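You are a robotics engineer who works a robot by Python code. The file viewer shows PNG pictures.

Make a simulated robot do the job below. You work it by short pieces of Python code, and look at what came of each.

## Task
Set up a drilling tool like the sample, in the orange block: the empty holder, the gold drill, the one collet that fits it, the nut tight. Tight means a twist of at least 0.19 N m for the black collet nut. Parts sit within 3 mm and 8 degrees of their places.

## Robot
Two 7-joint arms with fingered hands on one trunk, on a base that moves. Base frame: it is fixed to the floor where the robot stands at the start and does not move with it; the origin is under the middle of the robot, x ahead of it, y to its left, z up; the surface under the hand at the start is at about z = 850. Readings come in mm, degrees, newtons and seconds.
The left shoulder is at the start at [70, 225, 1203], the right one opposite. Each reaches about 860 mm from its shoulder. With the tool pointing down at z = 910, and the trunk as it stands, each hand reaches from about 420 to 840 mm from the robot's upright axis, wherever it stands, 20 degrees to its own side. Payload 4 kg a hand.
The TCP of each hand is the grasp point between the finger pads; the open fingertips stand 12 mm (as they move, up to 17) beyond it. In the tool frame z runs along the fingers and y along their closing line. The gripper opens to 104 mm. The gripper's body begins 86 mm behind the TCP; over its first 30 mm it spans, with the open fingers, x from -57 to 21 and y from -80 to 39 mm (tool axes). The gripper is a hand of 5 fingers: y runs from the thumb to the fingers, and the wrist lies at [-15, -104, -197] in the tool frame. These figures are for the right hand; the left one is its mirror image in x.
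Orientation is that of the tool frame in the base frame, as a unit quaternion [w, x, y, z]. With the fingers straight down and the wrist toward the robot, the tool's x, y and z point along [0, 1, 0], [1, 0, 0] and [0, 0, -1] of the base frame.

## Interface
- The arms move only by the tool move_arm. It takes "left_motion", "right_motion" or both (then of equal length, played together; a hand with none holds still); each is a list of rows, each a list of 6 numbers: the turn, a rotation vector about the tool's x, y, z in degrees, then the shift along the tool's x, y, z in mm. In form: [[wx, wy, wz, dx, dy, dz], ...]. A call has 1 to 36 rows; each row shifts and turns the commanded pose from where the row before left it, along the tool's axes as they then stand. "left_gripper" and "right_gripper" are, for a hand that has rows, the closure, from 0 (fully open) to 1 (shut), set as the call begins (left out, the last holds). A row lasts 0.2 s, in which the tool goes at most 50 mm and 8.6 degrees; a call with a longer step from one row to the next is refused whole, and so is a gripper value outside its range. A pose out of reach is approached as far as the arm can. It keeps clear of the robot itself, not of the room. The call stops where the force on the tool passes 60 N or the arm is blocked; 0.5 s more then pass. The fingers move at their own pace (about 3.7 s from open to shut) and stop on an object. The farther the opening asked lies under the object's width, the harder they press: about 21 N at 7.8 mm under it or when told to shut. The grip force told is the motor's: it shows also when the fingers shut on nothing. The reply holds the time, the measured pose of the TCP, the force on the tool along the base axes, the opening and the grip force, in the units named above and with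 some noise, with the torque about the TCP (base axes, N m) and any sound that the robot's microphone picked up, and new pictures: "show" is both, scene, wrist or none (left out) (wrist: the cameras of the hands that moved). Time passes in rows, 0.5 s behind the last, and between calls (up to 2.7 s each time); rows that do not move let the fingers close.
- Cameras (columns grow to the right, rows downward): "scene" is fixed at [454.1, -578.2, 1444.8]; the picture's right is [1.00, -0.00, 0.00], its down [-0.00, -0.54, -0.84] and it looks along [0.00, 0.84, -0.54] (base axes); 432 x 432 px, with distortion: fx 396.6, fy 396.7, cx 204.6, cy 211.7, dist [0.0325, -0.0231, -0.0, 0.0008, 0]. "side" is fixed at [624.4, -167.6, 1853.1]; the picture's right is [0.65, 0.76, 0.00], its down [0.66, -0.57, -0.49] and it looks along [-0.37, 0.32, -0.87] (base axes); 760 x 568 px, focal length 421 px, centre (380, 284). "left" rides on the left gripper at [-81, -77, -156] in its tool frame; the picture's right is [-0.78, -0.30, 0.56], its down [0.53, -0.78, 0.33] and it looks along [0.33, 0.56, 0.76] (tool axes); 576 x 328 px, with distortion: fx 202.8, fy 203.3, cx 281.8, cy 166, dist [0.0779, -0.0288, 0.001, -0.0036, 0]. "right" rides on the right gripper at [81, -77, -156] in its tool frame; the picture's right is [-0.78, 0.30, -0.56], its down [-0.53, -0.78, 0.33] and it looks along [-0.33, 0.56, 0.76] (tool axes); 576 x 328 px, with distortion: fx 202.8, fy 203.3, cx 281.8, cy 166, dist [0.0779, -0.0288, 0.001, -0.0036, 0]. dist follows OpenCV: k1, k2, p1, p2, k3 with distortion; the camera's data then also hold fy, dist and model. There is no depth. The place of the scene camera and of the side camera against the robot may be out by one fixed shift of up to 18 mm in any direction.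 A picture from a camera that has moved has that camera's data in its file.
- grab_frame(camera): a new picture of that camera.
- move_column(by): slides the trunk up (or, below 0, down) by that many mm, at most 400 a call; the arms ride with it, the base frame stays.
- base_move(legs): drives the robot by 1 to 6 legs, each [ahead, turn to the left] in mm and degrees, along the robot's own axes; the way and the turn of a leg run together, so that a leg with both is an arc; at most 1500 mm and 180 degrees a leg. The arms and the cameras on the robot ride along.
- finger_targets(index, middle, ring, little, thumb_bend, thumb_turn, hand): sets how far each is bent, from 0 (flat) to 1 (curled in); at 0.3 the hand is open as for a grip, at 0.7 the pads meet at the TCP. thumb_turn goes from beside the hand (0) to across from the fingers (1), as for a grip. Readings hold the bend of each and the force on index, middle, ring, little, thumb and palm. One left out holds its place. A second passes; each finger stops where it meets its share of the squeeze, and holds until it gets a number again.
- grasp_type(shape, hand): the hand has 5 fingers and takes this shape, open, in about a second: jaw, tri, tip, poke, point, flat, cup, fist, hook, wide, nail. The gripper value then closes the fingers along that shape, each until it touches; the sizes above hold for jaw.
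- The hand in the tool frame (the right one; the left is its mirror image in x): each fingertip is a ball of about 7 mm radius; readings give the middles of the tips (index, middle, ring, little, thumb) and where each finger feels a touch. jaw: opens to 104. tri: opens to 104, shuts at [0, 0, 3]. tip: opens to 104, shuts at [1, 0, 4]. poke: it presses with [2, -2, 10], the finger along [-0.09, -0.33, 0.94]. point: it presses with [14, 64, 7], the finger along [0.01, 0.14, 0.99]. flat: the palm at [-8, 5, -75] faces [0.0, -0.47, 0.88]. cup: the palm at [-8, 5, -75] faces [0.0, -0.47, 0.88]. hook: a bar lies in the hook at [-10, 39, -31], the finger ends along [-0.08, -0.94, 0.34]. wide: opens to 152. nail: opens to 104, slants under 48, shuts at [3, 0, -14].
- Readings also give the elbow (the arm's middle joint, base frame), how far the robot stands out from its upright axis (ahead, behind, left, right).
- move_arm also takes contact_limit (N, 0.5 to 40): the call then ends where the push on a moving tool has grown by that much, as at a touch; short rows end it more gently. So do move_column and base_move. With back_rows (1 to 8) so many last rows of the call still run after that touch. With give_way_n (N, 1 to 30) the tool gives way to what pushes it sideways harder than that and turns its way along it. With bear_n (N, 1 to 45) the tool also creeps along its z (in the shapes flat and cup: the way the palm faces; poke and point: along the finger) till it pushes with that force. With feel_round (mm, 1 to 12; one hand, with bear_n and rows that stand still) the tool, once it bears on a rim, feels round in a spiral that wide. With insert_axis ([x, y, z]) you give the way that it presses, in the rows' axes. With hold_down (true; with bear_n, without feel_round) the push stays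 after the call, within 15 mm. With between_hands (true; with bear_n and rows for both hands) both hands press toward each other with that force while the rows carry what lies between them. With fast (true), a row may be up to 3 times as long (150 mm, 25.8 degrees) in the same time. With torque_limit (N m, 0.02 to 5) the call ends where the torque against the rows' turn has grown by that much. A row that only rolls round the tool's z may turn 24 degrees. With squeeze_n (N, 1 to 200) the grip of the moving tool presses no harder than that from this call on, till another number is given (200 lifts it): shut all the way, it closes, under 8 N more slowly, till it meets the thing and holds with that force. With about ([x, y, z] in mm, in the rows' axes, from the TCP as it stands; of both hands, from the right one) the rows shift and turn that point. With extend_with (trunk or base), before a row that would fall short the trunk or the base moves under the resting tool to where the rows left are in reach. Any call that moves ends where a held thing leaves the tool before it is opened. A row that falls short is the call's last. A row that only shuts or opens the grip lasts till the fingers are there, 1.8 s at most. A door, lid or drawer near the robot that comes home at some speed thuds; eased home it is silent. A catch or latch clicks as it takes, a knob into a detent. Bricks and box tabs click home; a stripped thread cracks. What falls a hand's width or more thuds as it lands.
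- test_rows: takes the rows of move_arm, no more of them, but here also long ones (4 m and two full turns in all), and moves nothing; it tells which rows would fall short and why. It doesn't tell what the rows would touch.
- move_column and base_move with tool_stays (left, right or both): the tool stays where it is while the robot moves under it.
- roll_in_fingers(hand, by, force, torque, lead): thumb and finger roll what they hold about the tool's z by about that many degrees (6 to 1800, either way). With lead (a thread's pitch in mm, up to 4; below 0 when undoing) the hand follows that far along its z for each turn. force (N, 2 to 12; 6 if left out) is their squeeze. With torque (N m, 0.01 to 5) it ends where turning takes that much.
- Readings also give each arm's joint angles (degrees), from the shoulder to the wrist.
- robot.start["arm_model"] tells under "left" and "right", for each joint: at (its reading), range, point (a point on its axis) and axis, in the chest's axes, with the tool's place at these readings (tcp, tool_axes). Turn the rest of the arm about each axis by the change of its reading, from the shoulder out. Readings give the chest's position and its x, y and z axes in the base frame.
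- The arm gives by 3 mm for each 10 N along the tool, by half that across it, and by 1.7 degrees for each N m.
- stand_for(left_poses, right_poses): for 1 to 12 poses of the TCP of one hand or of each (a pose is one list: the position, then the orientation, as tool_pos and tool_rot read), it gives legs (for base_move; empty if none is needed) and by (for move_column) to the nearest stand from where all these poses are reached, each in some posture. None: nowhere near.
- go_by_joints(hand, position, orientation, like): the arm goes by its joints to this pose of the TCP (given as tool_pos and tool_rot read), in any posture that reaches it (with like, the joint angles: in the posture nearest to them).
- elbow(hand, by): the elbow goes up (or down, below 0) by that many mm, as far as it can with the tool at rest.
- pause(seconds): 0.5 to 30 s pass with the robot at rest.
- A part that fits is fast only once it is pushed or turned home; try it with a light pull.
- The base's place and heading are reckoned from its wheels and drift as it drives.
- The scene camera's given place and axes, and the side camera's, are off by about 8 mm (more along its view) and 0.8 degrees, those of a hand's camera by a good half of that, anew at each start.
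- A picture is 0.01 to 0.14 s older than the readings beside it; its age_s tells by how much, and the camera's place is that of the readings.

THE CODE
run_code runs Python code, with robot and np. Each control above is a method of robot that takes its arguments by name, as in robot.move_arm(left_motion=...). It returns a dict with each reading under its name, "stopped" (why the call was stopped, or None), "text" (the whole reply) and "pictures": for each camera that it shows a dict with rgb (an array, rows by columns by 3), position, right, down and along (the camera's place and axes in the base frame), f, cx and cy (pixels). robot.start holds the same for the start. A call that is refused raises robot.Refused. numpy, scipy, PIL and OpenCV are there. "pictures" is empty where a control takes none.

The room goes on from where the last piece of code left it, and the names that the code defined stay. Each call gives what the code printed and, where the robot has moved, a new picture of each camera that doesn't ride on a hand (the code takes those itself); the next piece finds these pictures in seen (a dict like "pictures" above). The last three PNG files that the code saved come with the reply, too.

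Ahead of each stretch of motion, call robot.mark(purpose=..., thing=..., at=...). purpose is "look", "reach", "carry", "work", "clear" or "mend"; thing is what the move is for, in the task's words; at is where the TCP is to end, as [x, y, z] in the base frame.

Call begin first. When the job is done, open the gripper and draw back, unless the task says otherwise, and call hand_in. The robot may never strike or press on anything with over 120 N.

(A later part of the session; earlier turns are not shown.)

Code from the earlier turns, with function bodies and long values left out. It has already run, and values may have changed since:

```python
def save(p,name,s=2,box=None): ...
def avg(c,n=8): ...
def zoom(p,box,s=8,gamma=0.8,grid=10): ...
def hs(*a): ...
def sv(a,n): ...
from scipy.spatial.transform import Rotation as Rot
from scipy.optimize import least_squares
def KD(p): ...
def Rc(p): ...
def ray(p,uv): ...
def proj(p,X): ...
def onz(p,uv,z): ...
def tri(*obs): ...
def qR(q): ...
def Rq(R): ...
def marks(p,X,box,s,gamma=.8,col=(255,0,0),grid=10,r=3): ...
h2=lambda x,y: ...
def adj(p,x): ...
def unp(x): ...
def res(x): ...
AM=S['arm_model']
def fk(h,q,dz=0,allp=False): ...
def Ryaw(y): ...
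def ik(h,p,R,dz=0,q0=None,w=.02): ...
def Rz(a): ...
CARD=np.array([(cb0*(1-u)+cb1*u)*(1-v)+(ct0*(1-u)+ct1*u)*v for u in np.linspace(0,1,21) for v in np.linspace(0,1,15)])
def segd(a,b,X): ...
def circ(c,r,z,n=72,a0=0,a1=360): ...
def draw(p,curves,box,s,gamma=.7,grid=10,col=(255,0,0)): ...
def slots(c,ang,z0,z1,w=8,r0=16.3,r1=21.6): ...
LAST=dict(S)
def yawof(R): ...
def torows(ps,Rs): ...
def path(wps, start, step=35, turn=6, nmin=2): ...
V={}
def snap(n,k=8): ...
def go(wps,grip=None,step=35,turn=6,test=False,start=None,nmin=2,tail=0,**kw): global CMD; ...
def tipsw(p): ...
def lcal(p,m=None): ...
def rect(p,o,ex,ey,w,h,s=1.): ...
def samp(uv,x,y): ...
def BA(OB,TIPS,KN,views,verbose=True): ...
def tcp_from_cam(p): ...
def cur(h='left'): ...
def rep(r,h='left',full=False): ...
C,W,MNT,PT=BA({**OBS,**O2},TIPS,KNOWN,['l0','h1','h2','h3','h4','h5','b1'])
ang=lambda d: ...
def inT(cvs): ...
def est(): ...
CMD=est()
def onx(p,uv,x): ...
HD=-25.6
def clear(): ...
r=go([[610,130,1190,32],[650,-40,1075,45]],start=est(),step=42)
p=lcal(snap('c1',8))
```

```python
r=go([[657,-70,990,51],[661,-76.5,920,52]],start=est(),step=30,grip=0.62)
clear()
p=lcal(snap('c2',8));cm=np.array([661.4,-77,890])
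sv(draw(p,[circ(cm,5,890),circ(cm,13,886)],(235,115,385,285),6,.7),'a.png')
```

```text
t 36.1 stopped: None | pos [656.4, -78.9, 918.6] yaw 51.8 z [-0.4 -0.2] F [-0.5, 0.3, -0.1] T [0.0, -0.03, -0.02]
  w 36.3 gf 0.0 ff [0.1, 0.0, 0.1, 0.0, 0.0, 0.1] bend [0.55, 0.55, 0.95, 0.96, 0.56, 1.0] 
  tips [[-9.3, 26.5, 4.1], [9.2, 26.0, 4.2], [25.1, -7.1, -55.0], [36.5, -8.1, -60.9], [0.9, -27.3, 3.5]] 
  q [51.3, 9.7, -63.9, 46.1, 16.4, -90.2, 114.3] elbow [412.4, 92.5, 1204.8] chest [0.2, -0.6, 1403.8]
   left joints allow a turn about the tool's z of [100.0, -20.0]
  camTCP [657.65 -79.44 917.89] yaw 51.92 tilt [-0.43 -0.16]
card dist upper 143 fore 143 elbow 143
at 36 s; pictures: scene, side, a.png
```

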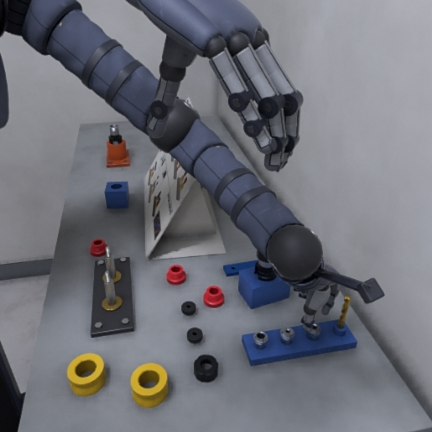

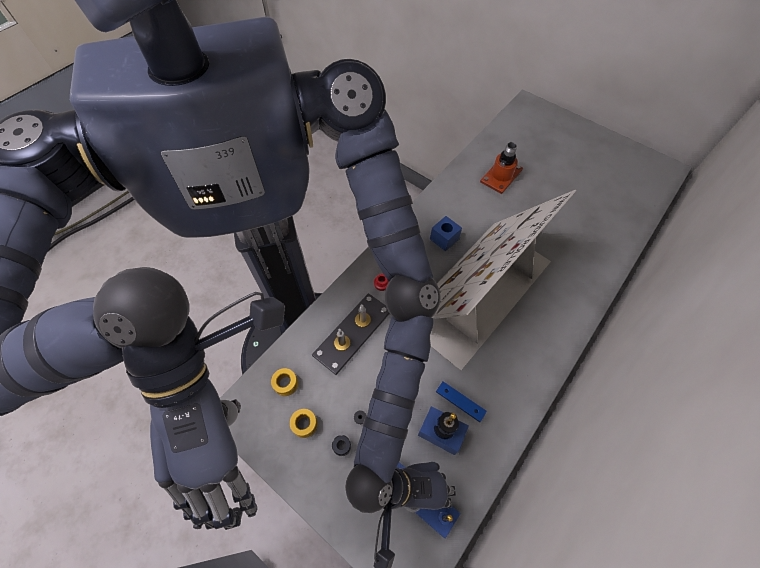

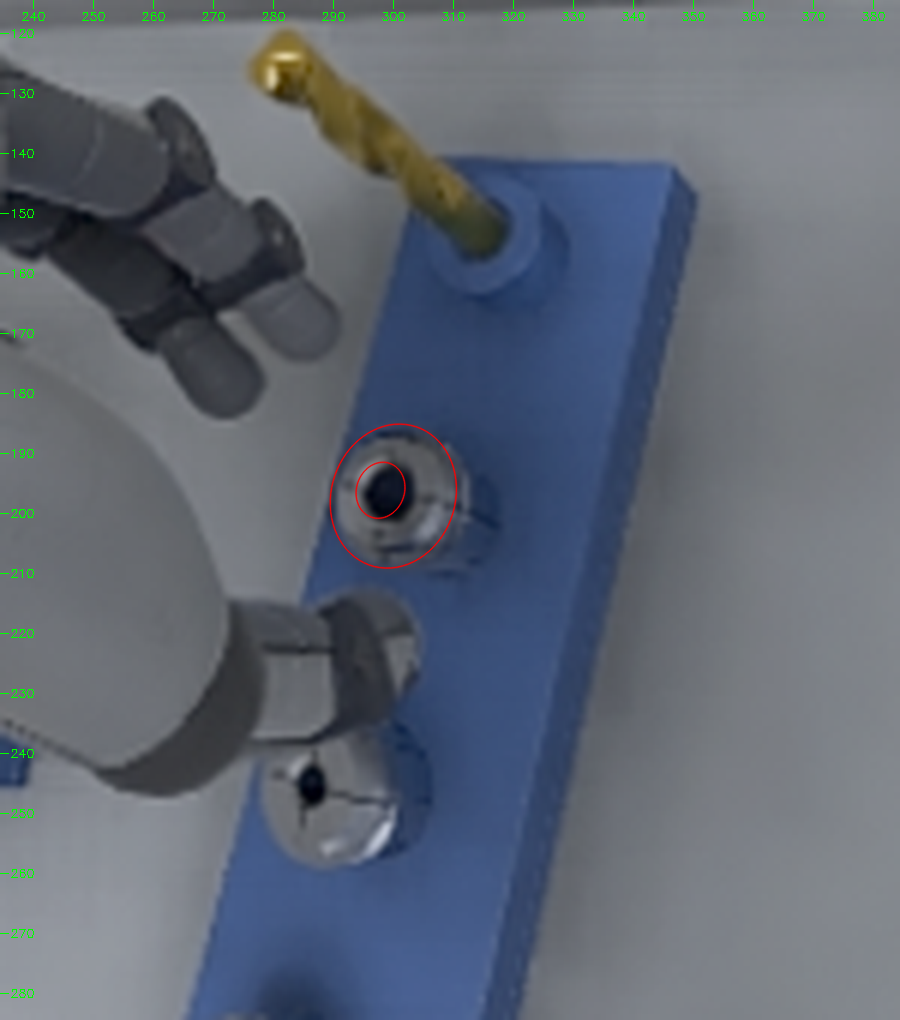

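```python
c1,c2=lcal(V['c1']),lcal(V['c2'])
for k,a,b in [('mid',(372,221.2),(299.2,196.6)),('small',(370.4,257.4),(286.4,245.3)),('tip',(364.2,176.4),(281.3,125.8)),('sock',(374.7,188.2),(315,153.3)),('c3',(397.3,179.5),(346.6,141.5))]:
    print(k,*tri((c1,a),(c2,b)))
print(onz(c2,(299.2,196.6),889),onz(c2,(299.2,196.6),887))
cm=onz(c2,(299.2,196.6),888)
def colw(c,z): return [circ(c,5,z),circ(c,10,z),circ(c,13,z-4),circ(c,13,z-11),circ(c,11,864)]
sv(np.vstack([hs(draw(c2,v,(282,178,324,218),12,.6),draw(C['sc'],w,(298,312,328,344),15,.7)) for v,w in [([],[]),(colw(cm,888),colw(W['col mid'],889))]]),'a.png')
```

```text
mid [661.58 -75.9  885.32] [0.17 0.17]
small [611.4  -85.91 885.68] [0.16 0.16]
tip [713.91 -66.1  946.57] [0.25 0.25]
sock [714.89 -64.56 874.59] [0.02 0.02]
c3 [739.12 -91.45 867.25] [0.72 0.72]
[661.55 -78.24 889.  ] [661.48 -76.99 887.  ]
at 36 s; pictures: a.png
```

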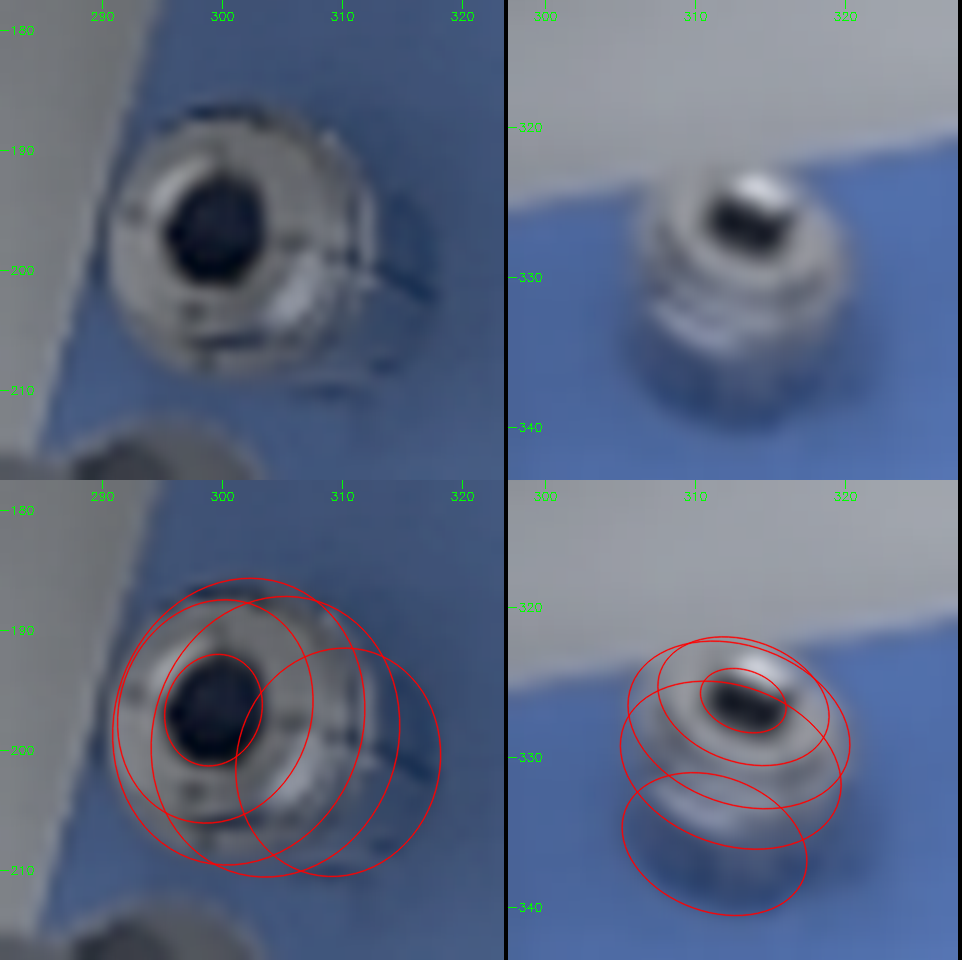

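```python
r=go([[661.5,-76.4,903,52],[661.7,-76.2,884.5,52]],start=est(),step=12)
print(est())
p=lcal(snap('c3',4));a=draw(p,[circ([661.5,-76.4],5,886)],(245,145,325,245),7,.7)
e=est()
if np.hypot(e[0]-661.5,e[1]+76.4)<1.6 and abs(e[2]-884.5)<1.6:
    r=rep(robot.move_arm(left_motion=[[0]*6],left_gripper=1.0,squeeze_n=12))
    p=lcal(snap('c4',4));a=hs(a,draw(p,[circ([661.5,-76.4],5,886)],(245,145,325,245),7,.7))
sv(a,'a.png')
```

```text
t 37.7 stopped: None | pos [662.6, -74.2, 886.2] yaw 52.4 z [-0.3 -0.3] F [-0.4, 0.9, 0.0] T [0.03, -0.02, 0.01]
  w 36.3 gf 0.1 ff [0.1, 0.0, 0.0, 0.0, 0.0, 0.0] bend [0.55, 0.55, 0.95, 0.96, 0.56, 1.0] 
  tips [[-9.3, 26.5, 4.1], [9.2, 26.0, 4.2], [25.1, -7.1, -55.0], [36.5, -8.1, -60.9], [0.9, -27.3, 3.5]] 
  q [51.1, 5.6, -63.8, 34.9, 15.3, -82.6, 114.1] elbow [403.0, 72.1, 1201.7] chest [0.2, -0.6, 1403.8]
   left joints allow a turn about the tool's z of [100.0, -10.0]
  camTCP [662.75 -74.98 885.32] yaw 52.48 tilt [-0.33 -0.08]
[662.68 -74.59 885.76  52.46]
at 38 s; pictures: scene, side, a.png
```

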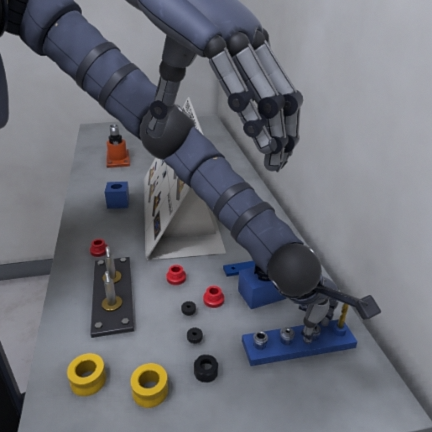

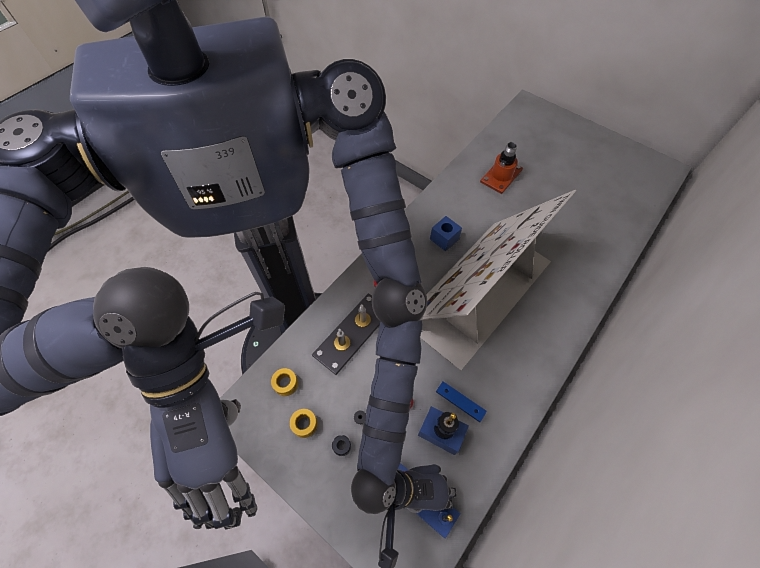

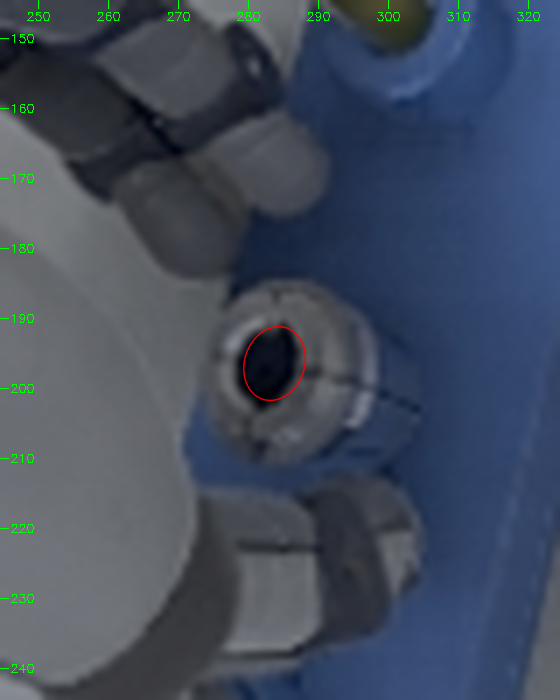

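```python
T=lcal(PT);d=onz(T,(282.7,196.6),-0.5);print(d)
r=rep(robot.move_arm(left_motion=[[0,0,0,0,-1.6,1.2],[0]*6,[0]*6,[0]*6,[0]*6],left_gripper=1.0,squeeze_n=12))
p=lcal(snap('c4',4));sv(draw(p,[],(245,145,325,245),7,.7),'a.png')
```

```text
[ 1.21 -1.55 -0.5 ]
t 39.8 stopped: None | pos [661.8, -76.7, 884.6] yaw 52.4 z [-0.3 -0.3] F [-0.5, -1.0, 0.4] T [0.0, -0.01, -0.01]
  w 14.9 gf 11.9 ff [5.9, 6.2, 0.0, 0.1, 11.8, 0.0] bend [0.64, 0.65, 1.0, 1.0, 0.64, 1.0] 
  tips [[-8.7, 14.7, 4.1], [8.9, 14.2, 3.7], [24.7, -6.9, -64.1], [36.1, -8.2, -69.4], [0.6, -15.2, 2.9]] 
  q [51.0, 5.5, -63.8, 34.8, 15.2, -82.5, 114.2] elbow [401.7, 72.1, 1200.6] chest [-0.0, -0.8, 1403.8]
   left_mean force [-0.13, -0.58, -0.02]
   left_touch [[-7.1, 11.2, 3.0], [6.3, 10.0, 2.6], None, None, [-0.3, -11.4, 3.1]]
   right_mean force [-0.03, -0.03, 0.05]
   left joints allow a turn about the tool's z of [100.0, -10.0]
  camTCP [662.81 -75.69 884.62] yaw 52.39 tilt [-0.44 -0.21]
at 40 s; pictures: scene, side, a.png
```

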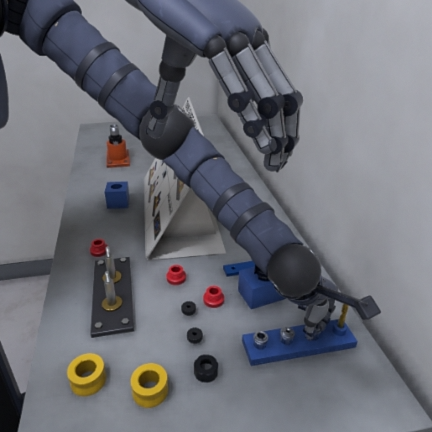

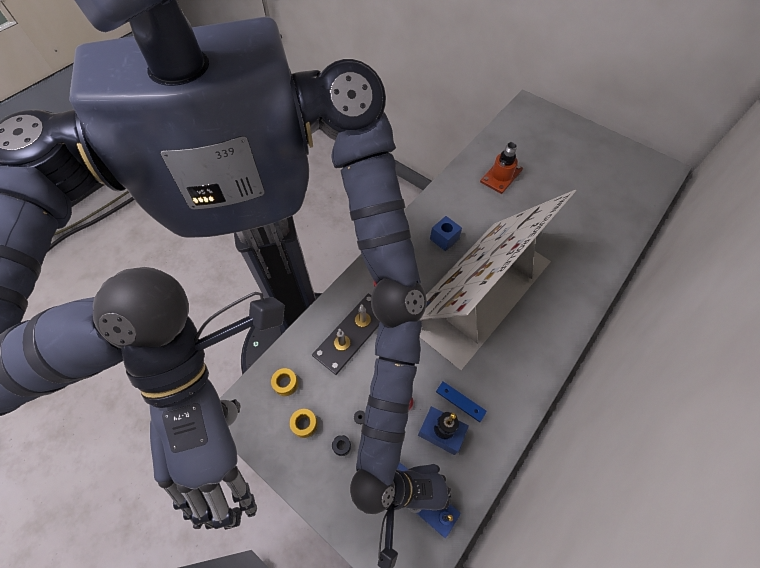

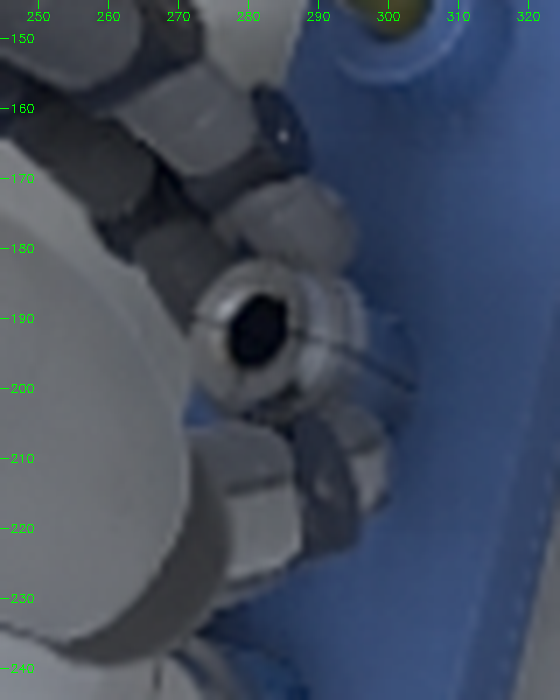

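```python
robot.mark(purpose='carry',thing='the collet that fits the drill',at=[161,744,985])
e=est();r=go([[e[0],e[1],915,e[3]],[657,-68,985,50]],start=e,step=16)
p=lcal(snap('c5',8));s1=avg('scene',8)
def fixcam(name,k,n=8):
    q=dict(C[k]);q['rgb']=avg(name,n)['rgb'];return q
s1=fixcam('scene','sc');u,v=proj(s1,est()[:3]).astype(int)
sv(hs(draw(p,[],(258,165,318,225),11,.6),draw(s1,[],(u-25,v-25,u+25,v+30),12,.7)),'a.png')
```

```text
t 42.0 stopped: None | pos [655.7, -65.6, 983.8] yaw 50.1 z [-0.5 -0.3] F [-0.3, 0.5, -0.8] T [-0.01, 0.0, 0.0]
  w 14.8 gf 12.1 ff [6.1, 6.2, 0.0, 0.0, 11.5, 0.0] bend [0.64, 0.65, 1.0, 1.0, 0.64, 1.0] 
  tips [[-8.4, 14.1, 4.1], [7.7, 14.2, 3.9], [25.1, -3.1, -66.0], [36.5, -4.2, -70.5], [0.6, -15.2, 2.9]] 
  q [52.5, 17.8, -62.4, 63.9, 19.0, -100.9, 112.3] elbow [430.5, 137.0, 1221.0] chest [0.4, -0.6, 1404.5]
   left_touch [[-6.6, 10.2, 2.6], [5.7, 10.3, 2.7], None, None, [-0.8, -10.5, 1.8]]
   left joints allow a turn about the tool's z of [180.0, -40.0]
  camTCP [655.03 -65.75 982.83] yaw 50.19 tilt [-0.56 -0.25]
at 42 s; pictures: scene, side, a.png
```

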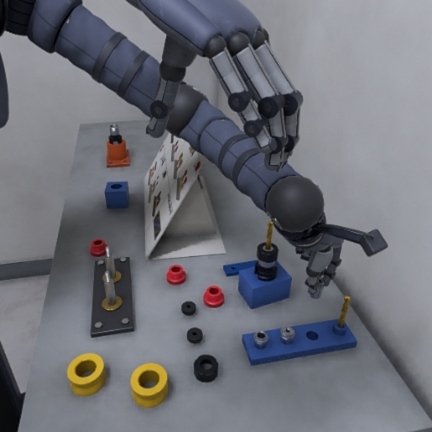

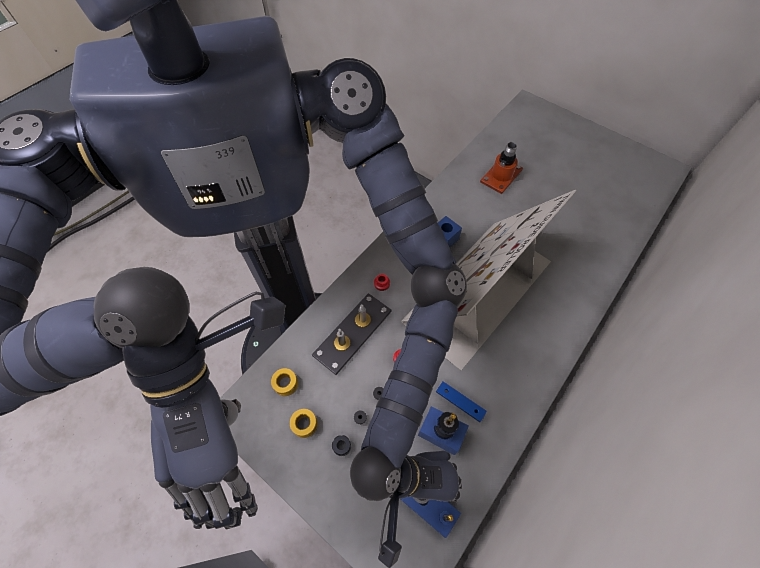

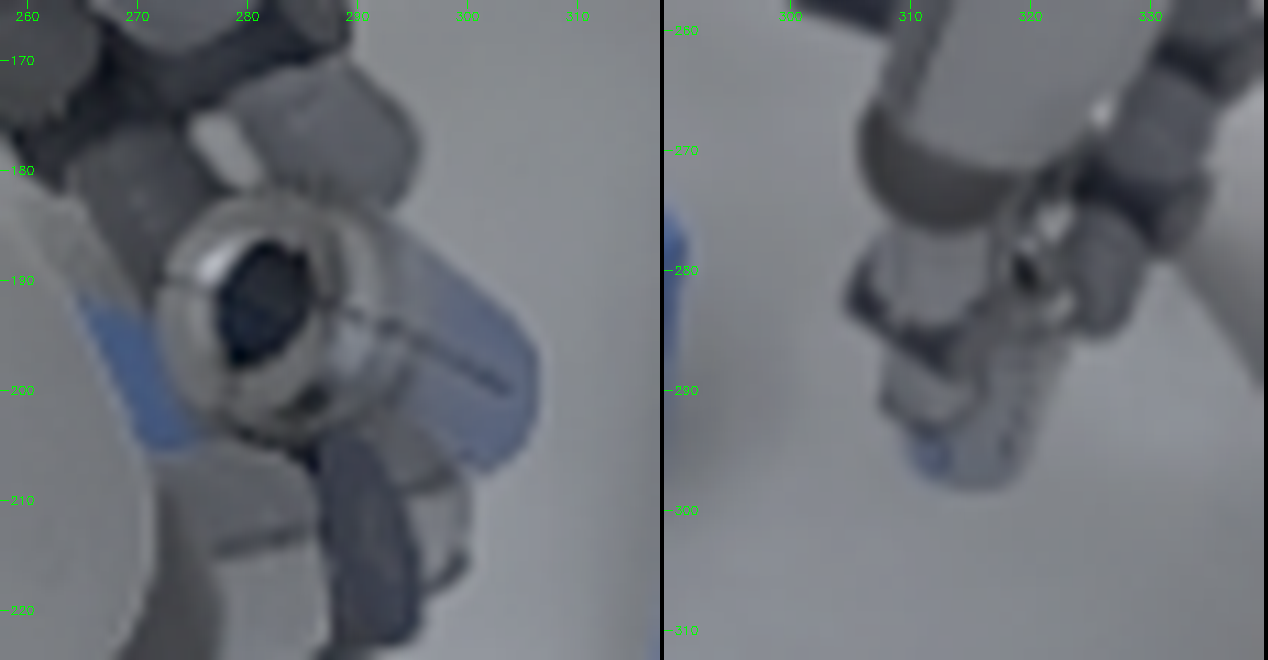

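```python
T=lcal(PT);T['rgb']=V['c5']['rgb'];cc=np.array([0,0.])
a=draw(T,inT([circ(cc,5,2),circ(cc,10.5,3),circ(cc,13,-1),circ(cc,12.5,-8),circ(cc,9,-31)]),(258,165,318,225),10,.6)
r=go([[640,-25,1100,44],[595,130,1200,36],[460,400,1215,42],[300,610,1185,54],[185,720,1100,60],[161,744,1035,60]],start=est(),step=42)
if r:
    p=lcal(snap('b4',8))
    a=hs(a,draw(p,[circ([160.8,744.6],13,975)],(258,160,358,250),7,.6))
sv(a,'a.png')
```

```text
t 49.3 stopped: None | pos [167.2, 747.9, 1039.3] yaw 59.6 z [-0.1 -0.1] F [-0.1, 0.0, -1.0] T [0.01, -0.06, 0.01]
  w 15.1 gf 12.1 ff [6.2, 6.2, 0.0, 0.1, 11.5, 0.0] bend [0.64, 0.65, 1.0, 1.0, 0.64, 1.0] 
  tips [[-8.4, 14.1, 4.1], [7.7, 14.2, 3.9], [25.1, -3.1, -66.0], [36.5, -4.2, -70.5], [0.6, -15.2, 2.9]] 
  q [63.4, 89.1, 147.9, 77.9, -53.8, -60.1, -102.6] elbow [292.4, 474.3, 1389.5] chest [-0.1, 0.6, 1405.9]
   left_touch [[-6.6, 9.6, 2.4], [5.7, 9.6, 2.9], None, None, [0.1, -11.5, 1.7]]
   left joints allow a turn about the tool's z of [70.0, -60.0]
  camTCP [ 166.96  746.45 1039.01] yaw 59.56 tilt [-0.1   0.04]
at 49 s; pictures: scene, side, a.png
```

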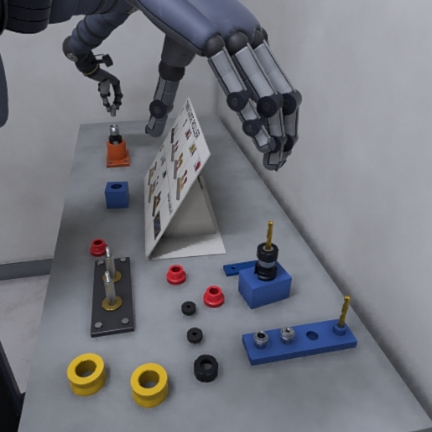

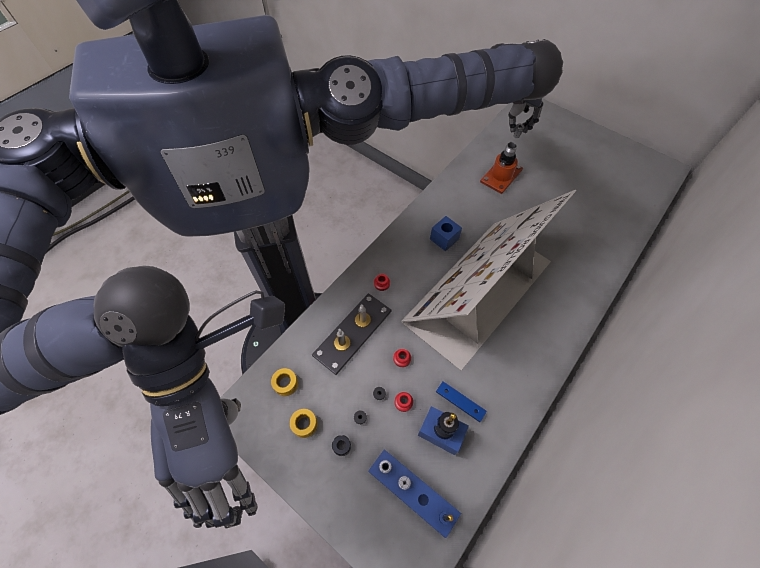

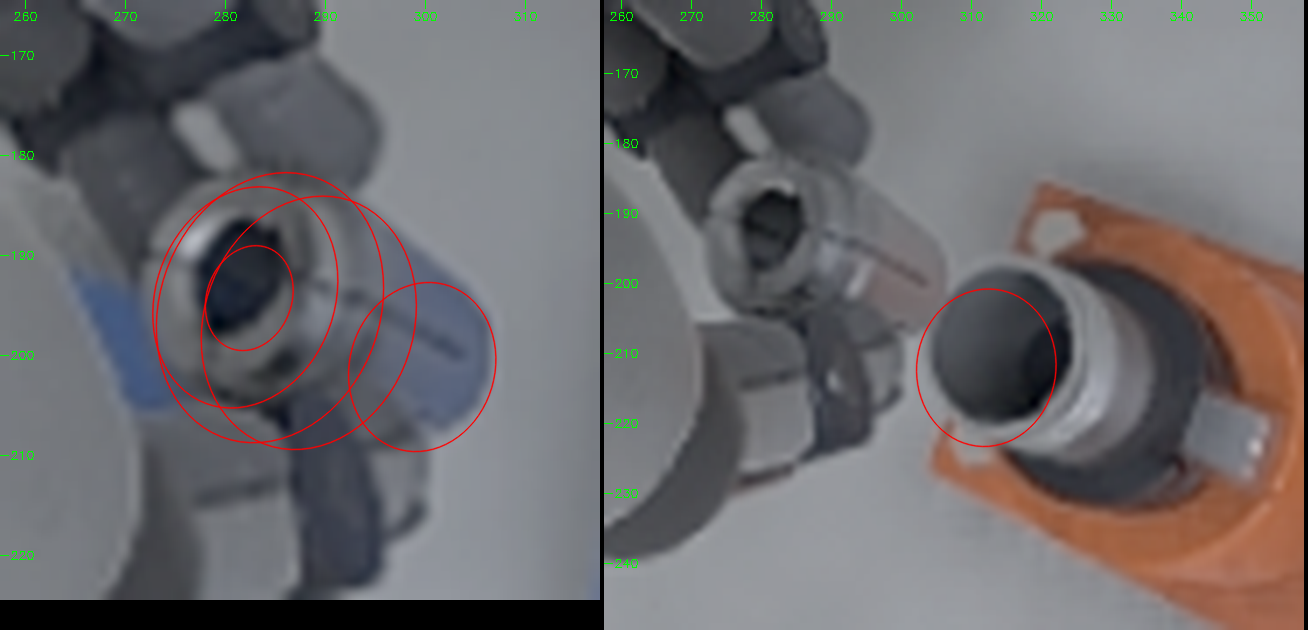

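```python
from scipy.ndimage import map_coordinates,gaussian_filter
from scipy.optimize import minimize
def fitcirc(p,c,r,z,sign=1,a0=0,a1=360,fitr=True,d=.8):
    g=gaussian_filter(p['rgb'].astype(float).mean(2),.5)**.5
    def val(x,dr):
        uv=proj(p,circ(x[:2],x[2]+dr,z,90,a0,a1));return map_coordinates(g,[uv[:,1],uv[:,0]],order=3,prefilter=True)
    def f(x):
        x=np.r_[x[:2],x[2] if fitr else r];return -np.mean(np.tanh(sign*(val(x,d)-val(x,-d))/1.5))
    x0=np.r_[c[:2],r];o=minimize(f,x0,method='Nelder-Mead',options=dict(initial_simplex=np.vstack([x0,x0+np.eye(3)*.7]),xatol=.02,fatol=1e-4));return o.x,-o.fun
print('collet top',onz(T,(281.5,192),-2.5),'foot',onz(T,(299,199.7),31))
for n,uv in [('b3',(309,204)),('b4',(314.5,208.7))]:
    p=lcal(V[n])
    for z in [973,975,977]: print(n,z,fitcirc(p,onz(p,uv,z),13,z))
print(est())
```

```text
collet top [-0.21  2.2  -2.5 ] foot [-0.02  1.61 31.  ]
b3 973 (array([162.53, 744.96,  13.12]), np.float64(0.8784646603147753))
b3 975 (array([161.67, 744.26,  12.99]), np.float64(0.880082420215308))
b3 977 (array([160.81, 743.56,  12.88]), np.float64(0.8817055626053413))
b4 973 (array([165.03, 744.77,  13.05]), np.float64(0.9274307929393185))
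b4 975 (array([165.28, 743.77,  12.93]), np.float64(0.9285840043967241))
b4 977 (array([165.53, 742.78,  12.82]), np.float64(0.9297302433312683))
[ 167.08  747.18 1039.16   59.59]
at 49 s; pictures: none, as the robot has not moved
```

```python
e=est();tx,ty=e[0]-2.5,e[1]-4.05
r=go([[tx,ty,1020,e[3]],[tx,ty,1006,e[3]]],start=e,step=12)
p=lcal(snap('b5',4));a=draw(p,[circ([165.3,743.8],13,975)],(258,160,338,240),8,.6)
e=est();print(e)
if np.hypot(e[0]-164.5,e[1]-742.7)<2.5:
    r=go([[164.5,742.7,999,e[3]],[164.5,742.7,980,e[3]]],start=e,step=2.5,contact_limit=3)
    p=lcal(snap('b6',4));a=hs(a,draw(p,[circ([165.3,743.8],13,975)],(258,160,338,240),8,.6))
sv(a,'a.png')
```

```text
t 51.3 stopped: None | pos [165.4, 741.8, 1005.2] yaw 59.6 z [-0.3 -0.1] F [-0.7, 0.0, -0.2] T [-0.01, 0.0, -0.01]
  w 14.7 gf 11.6 ff [6.5, 5.3, 0.0, 0.1, 11.5, 0.0] bend [0.64, 0.65, 1.0, 1.0, 0.64, 1.0] 
  tips [[-8.5, 14.8, 3.5], [8.0, 14.4, 4.2], [25.1, -3.1, -66.0], [36.5, -4.2, -70.5], [-1.3, -15.7, 3.0]] 
  q [74.0, 93.9, 147.2, 75.8, -56.3, -53.3, -109.3] elbow [268.7, 485.0, 1395.1] chest [0.3, 2.0, 1404.0]
   left_touch [[-6.5, 10.0, 3.1], [6.5, 10.1, 3.5], None, None, [-0.3, -10.7, 1.3]]
   left joints allow a turn about the tool's z of [70.0, -50.0]
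  camTCP [ 166.    741.16 1006.19] yaw 59.63 tilt [-0.38 -0.05]
[ 165.7   741.48 1005.69   59.62]
t 53.8 stopped: stopped in row 10 (left hand): the force on the tool changed by as much as was asked; the commanded pose now lies on the row's line, as far along as the tool got | pos [163.1, 743.6, 986.8] yaw 59.6 z [-0.3 -0.1] F [0.5, 0.6, -0.4] T [0.02, -0.05, -0.03]
  w 14.6 gf 12.4 ff [7.0, 5.7, 0.1, 0.0, 11.3, 0.0] bend [0.65, 0.65, 1.0, 1.0, 0.65, 1.0] 
  tips [[-9.4, 13.6, 3.2], [8.0, 14.4, 4.2], [25.1, -3.1, -66.0], [36.5, -4.2, -70.5], [0.2, -16.9, 3.5]] 
  q [93.5, 95.9, 130.4, 73.1, -56.3, -51.1, -110.8] elbow [256.2, 488.1, 1387.9] chest [0.4, 2.2, 1404.2]
   left_touch [[-7.9, 9.8, 3.0], [6.6, 9.4, 2.6], None, None, [0.9, -11.4, 2.5]]
   left joints allow a turn about the tool's z of [60.0, -50.0]
   stopped in row 10 (left hand) the force on the tool changed by as much as was asked; the commanded pose now lies on the row's line, as far along as the tool got
  camTCP [162.7  742.97 987.81] yaw 59.71 tilt [-0.28  0.04]
at 54 s; pictures: scene, side, a.png
```

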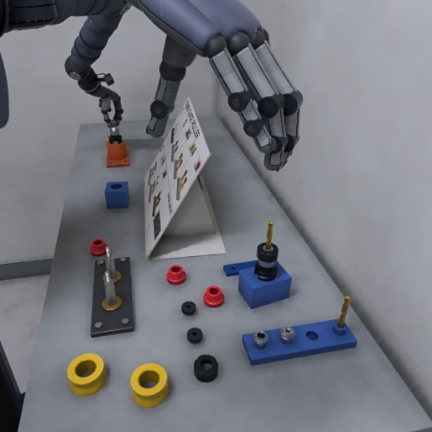

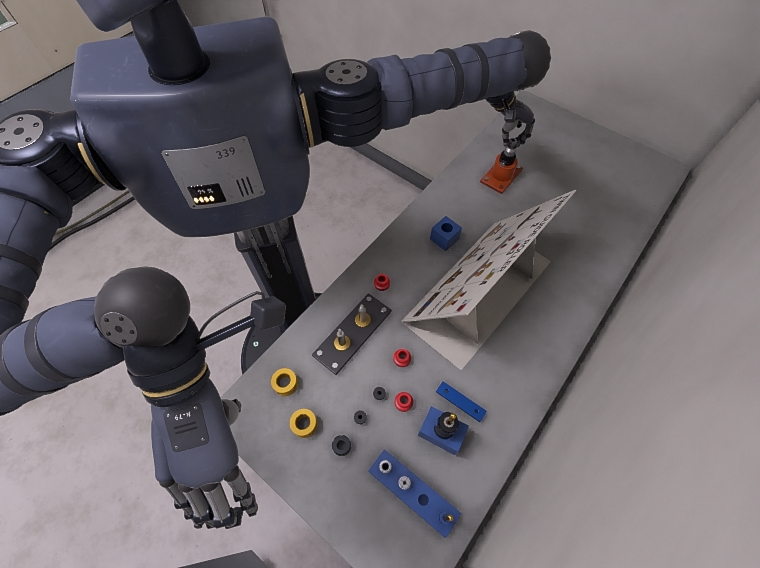

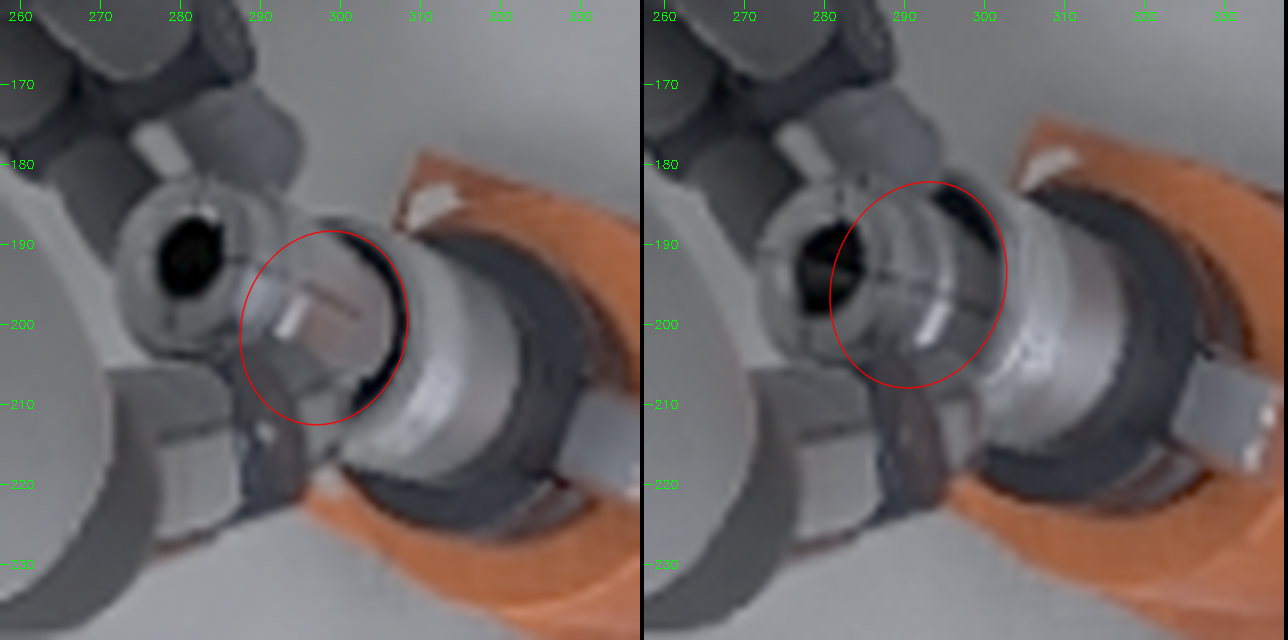

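```python
robot.mark(purpose='clear',thing='the collet that fits the drill',at=[165,742,1035])
r=rep(robot.move_arm(left_motion=[[0]*6],left_gripper=0.68))
e=est();r=go([[165,741,1035,e[3]]],start=e,step=22)
p=lcal(snap('b7',8));hb=np.array([165.3,743.8])
sv(hs(*[draw(p,v,(285,180,345,235),10,.6) for v in [[],[circ(hb,16,973.5),circ(hb,5,984),circ(hb,10.5,985)]]]),'a.png')
WD=[[185,720,1100,58],[300,610,1185,48],[460,400,1205,34],[610,130,1180,24],[695,-40,1060,22],[712,-66,985,22]]
go(WD,start=est(),step=42,test=True)
```

```text
t 55.3 stopped: None | pos [163.2, 743.2, 986.9] yaw 59.6 z [-0.3 -0.1] F [0.6, 0.1, 0.3] T [-0.03, 0.01, 0.02]
  w 34.9 gf 0.0 ff [0.1, 0.0, 0.1, 0.1, 0.1, 0.0] bend [0.57, 0.57, 0.96, 0.98, 0.56, 1.0] 
  tips [[-9.4, 24.1, 3.9], [8.7, 23.6, 3.6], [25.3, -7.6, -57.1], [37.2, -7.4, -63.5], [0.0, -23.8, 3.6]] 
  q [93.5, 95.9, 130.5, 73.1, -56.4, -51.1, -110.8] elbow [256.2, 488.1, 1387.9] chest [0.2, 1.8, 1404.2]
   left_mean force [0.24, 0.07, -0.07]
   right_mean force [0.11, -0.21, 0.12]
   left joints allow a turn about the tool's z of [60.0, -50.0]
  camTCP [162.87 742.55 987.88] yaw 59.68 tilt [-0.28  0.03]
t 56.5 stopped: None | pos [165.6, 740.5, 1036.1] yaw 59.6 z [-0.4 -0. ] F [0.5, -0.1, -0.9] T [0.02, -0.05, 0.01]
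  w 34.9 gf 0.1 ff [0.0, 0.0, 0.0, 0.0, 0.0, 0.0] bend [0.57, 0.57, 0.95, 0.96, 0.56, 1.0] 
  tips [[-9.4, 24.1, 3.9], [8.7, 23.6, 3.6], [25.5, -6.1, -56.1], [36.4, -8.1, -62.4], [0.0, -23.8, 3.6]] 
  q [87.3, 88.7, 124.6, 79.4, -53.4, -60.1, -103.9] elbow [295.3, 474.6, 1392.3] chest [0.3, 1.7, 1404.2]
   left joints allow a turn about the tool's z of [70.0, -50.0]
  camTCP [ 165.63  740.09 1036.62] yaw 59.76 tilt [-0.39  0.02]
29 rows: left hand would fall short: row 21, 22, 23, 24, 25, 26, 27, 28 (row 21: the arm would meet the robot's body; short by 37.0 mm and 1.0 degrees; another posture of the arm reaches the last pose; with extend_with the robot looks for a place from which the rows are in reach)
left fingertips at the last pose, as now bent (base frame): [[738.0, -64.0, 977.0], [731.0, -48.0, 977.0], [697.0, -44.0, 1038.0], [692.0, -35.0, 1044.0], [690.0, -74.0, 979.0]]
at 57 s; pictures: scene, side, a.png
```

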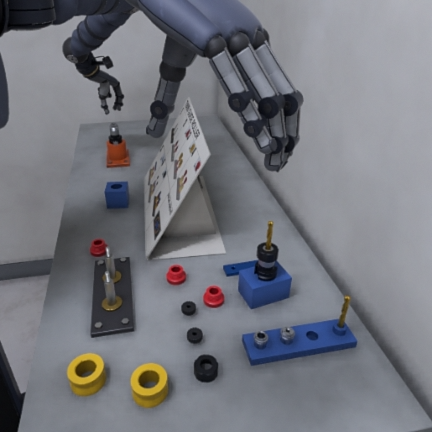

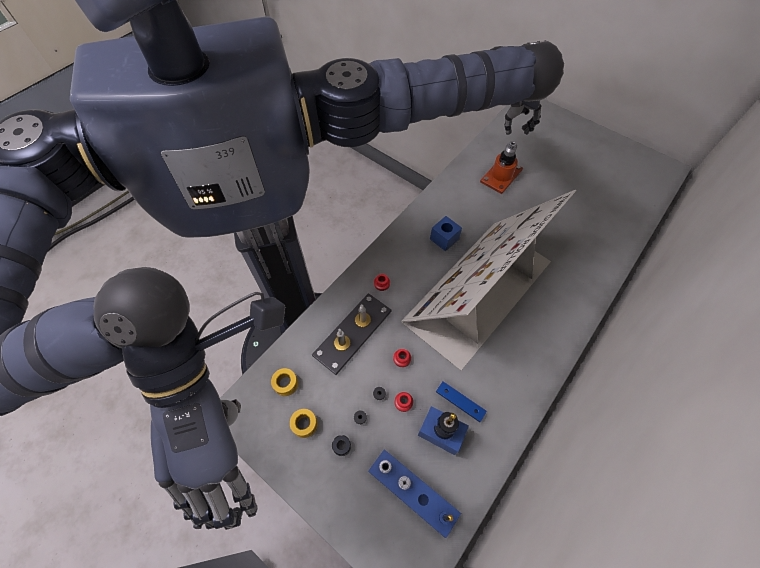

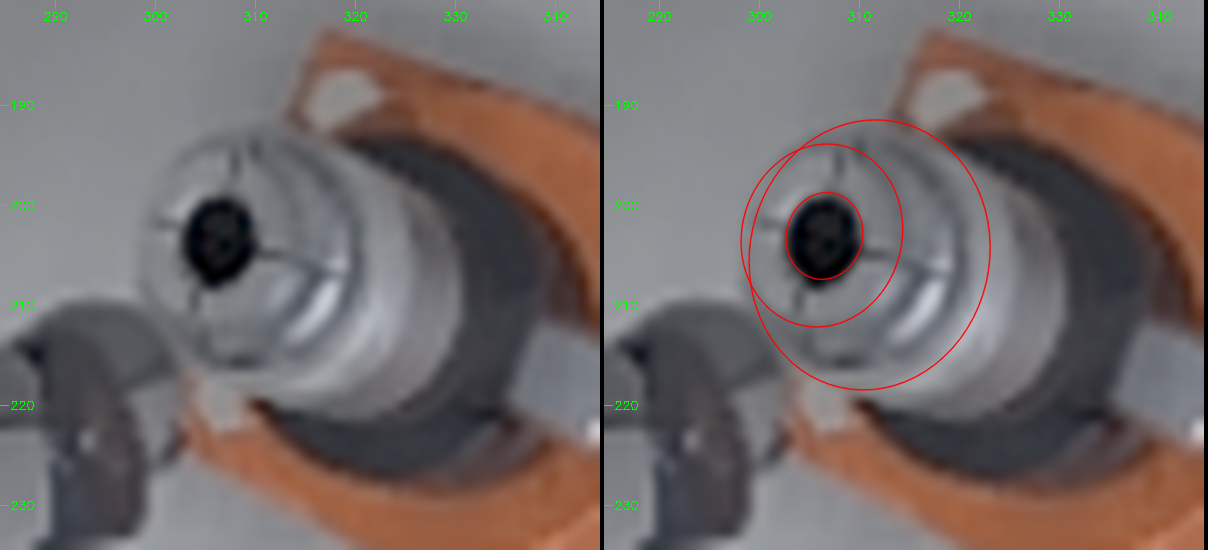

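```python
def tst(w,step=42,start=None):
    rows,Q=path(w,est() if start is None else start,step);t=robot.test_rows(left_motion=rows)['text'].split('\n')[0];print(len(rows),t[:230]);return Q
A=[[185,720,1100,60],[300,610,1185,54],[460,400,1215,42],[595,130,1200,36],[680,-35,1090,26],[712,-66,985,22]];Q=tst(A)
B=[[185,720,1100,50],[330,560,1180,25],[530,345,1180,10],[630,130,1150,15],[695,-40,1060,22],[712,-66,985,22]];tst(B)
Cc=[[185,720,1100,60],[300,580,1170,60],[430,350,1170,50],[600,130,1150,35],[695,-40,1060,22],[712,-66,985,22]];tst(Cc)
D=[[200,720,1100,60],[380,620,1180,54],[560,380,1180,42],[660,130,1150,30],[705,-40,1060,22],[712,-66,985,22]];tst(D)
def fkw(q):
    a,R,J=fk('left',q,202,True);M=Rz(HD);return M@a,M@R,J@M.T
def sim(Q,q):
    q=np.array(q,float);rg=np.array(AM['left']['range']);out=[]
    for g in Q:
        q0=q.copy()
        def f(q):
            a,B,_=fkw(q);return np.r_[a-g[:3],np.degrees(Rot.from_matrix(B@Ryaw(g[3]).T).as_rotvec())*3,(q-q0)*.05]
        o=least_squares(f,np.clip(q,rg[:,0]+.1,rg[:,1]-.1),bounds=(rg[:,0],rg[:,1]),max_nfev=30);q=o.x;J=fkw(q)[2]
        out.append(np.r_[g,q,J[3],min(segd(J[1],J[3],CARD),segd(J[3],J[5],CARD)),np.linalg.norm(o.fun[:6])])
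    return np.array(out)
print(np.round(sim(Q,LAST['left_joint angles'])[::2]).astype(int))
```

```text
29 left hand would fall short: row 19, 20, 21, 22, 23, 24, 25, 26, 27, 28, 29 (row 19: the arm would meet the robot's body; short by 14.0 mm and 0.0 degrees; another posture of the arm reaches the last pose; with extend_with the robo
29 left hand would fall short: row 22, 23, 24, 25, 26, 27, 28 (row 22: the arm would meet the robot's body; short by 11.0 mm and 0.0 degrees; another posture of the arm reaches the last pose; with extend_with the robot looks for a pl
28 left hand would fall short: row 12, 13, 22, 23, 24, 25, 26 (row 12: joint 4 at its end (1 is at the shoulder); short by 20.0 mm and 1.0 degrees; another posture of the arm reaches the last pose; with extend_with the robot looks fo
29 left hand would fall short: row 22, 23, 24, 25, 26 (row 22: the arm would meet the robot's body; short by 6.0 mm and 0.0 degrees; another posture of the arm reaches the last pose; with extend_with the robot looks for a place from 
[[ 166  740 1036   60   87   89  125   80  -53  -60 -104  294  475 1393  297    0]
 [ 178  727 1084   60   84   81  117   88  -50  -70  -98  333  455 1391  290    0]
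 [ 218  689 1139   59   83   69  106  101  -48  -80  -92  388  413 1386  272    0]
 [ 278  633 1176   55   84   55   98  113  -49  -87  -89  439  351 1383  264    0]
 [ 332  574 1194   52   85   41   93  123  -50  -89  -86  474  280 1384  264    0]
 [ 385  509 1207   48   87   26   90  131  -52  -89  -83  491  195 1387  267    0]
 [ 435  439 1214   44   87    9   87  136  -54  -85  -76  483   99 1388  275    0]
 [ 479  368 1215   41   87   -8   86  138  -57  -78  -65  446    6 1385  287    0]
 [ 518  292 1212   39   73  -23   74  137  -60  -80  -44  384  -57 1320  272    0]
 [ 554  215 1208   38   48  -23   46  131  -58  -96  -16  327  -34 1207  238    0]
 [ 590  141 1201   36   41  -23   32  122  -59  -98    0  305  -28 1185  244    0]
 [ 625   68 1180   33   39  -23   24  110  -57  -97   13  296  -26 1177  253    0]
 [ 659   -1 1131   29   38  -23   20   96  -54  -90   24  291  -25 1173  258    0]
 [ 687  -44 1073   25   38  -22   21   82  -51  -80   32  297  -19 1172  253    0]
 [ 708  -64 1002   23   38  -18   21   67  -50  -69   39  309   -5 1168  238    0]]
at 57 s; pictures: scene, side
```

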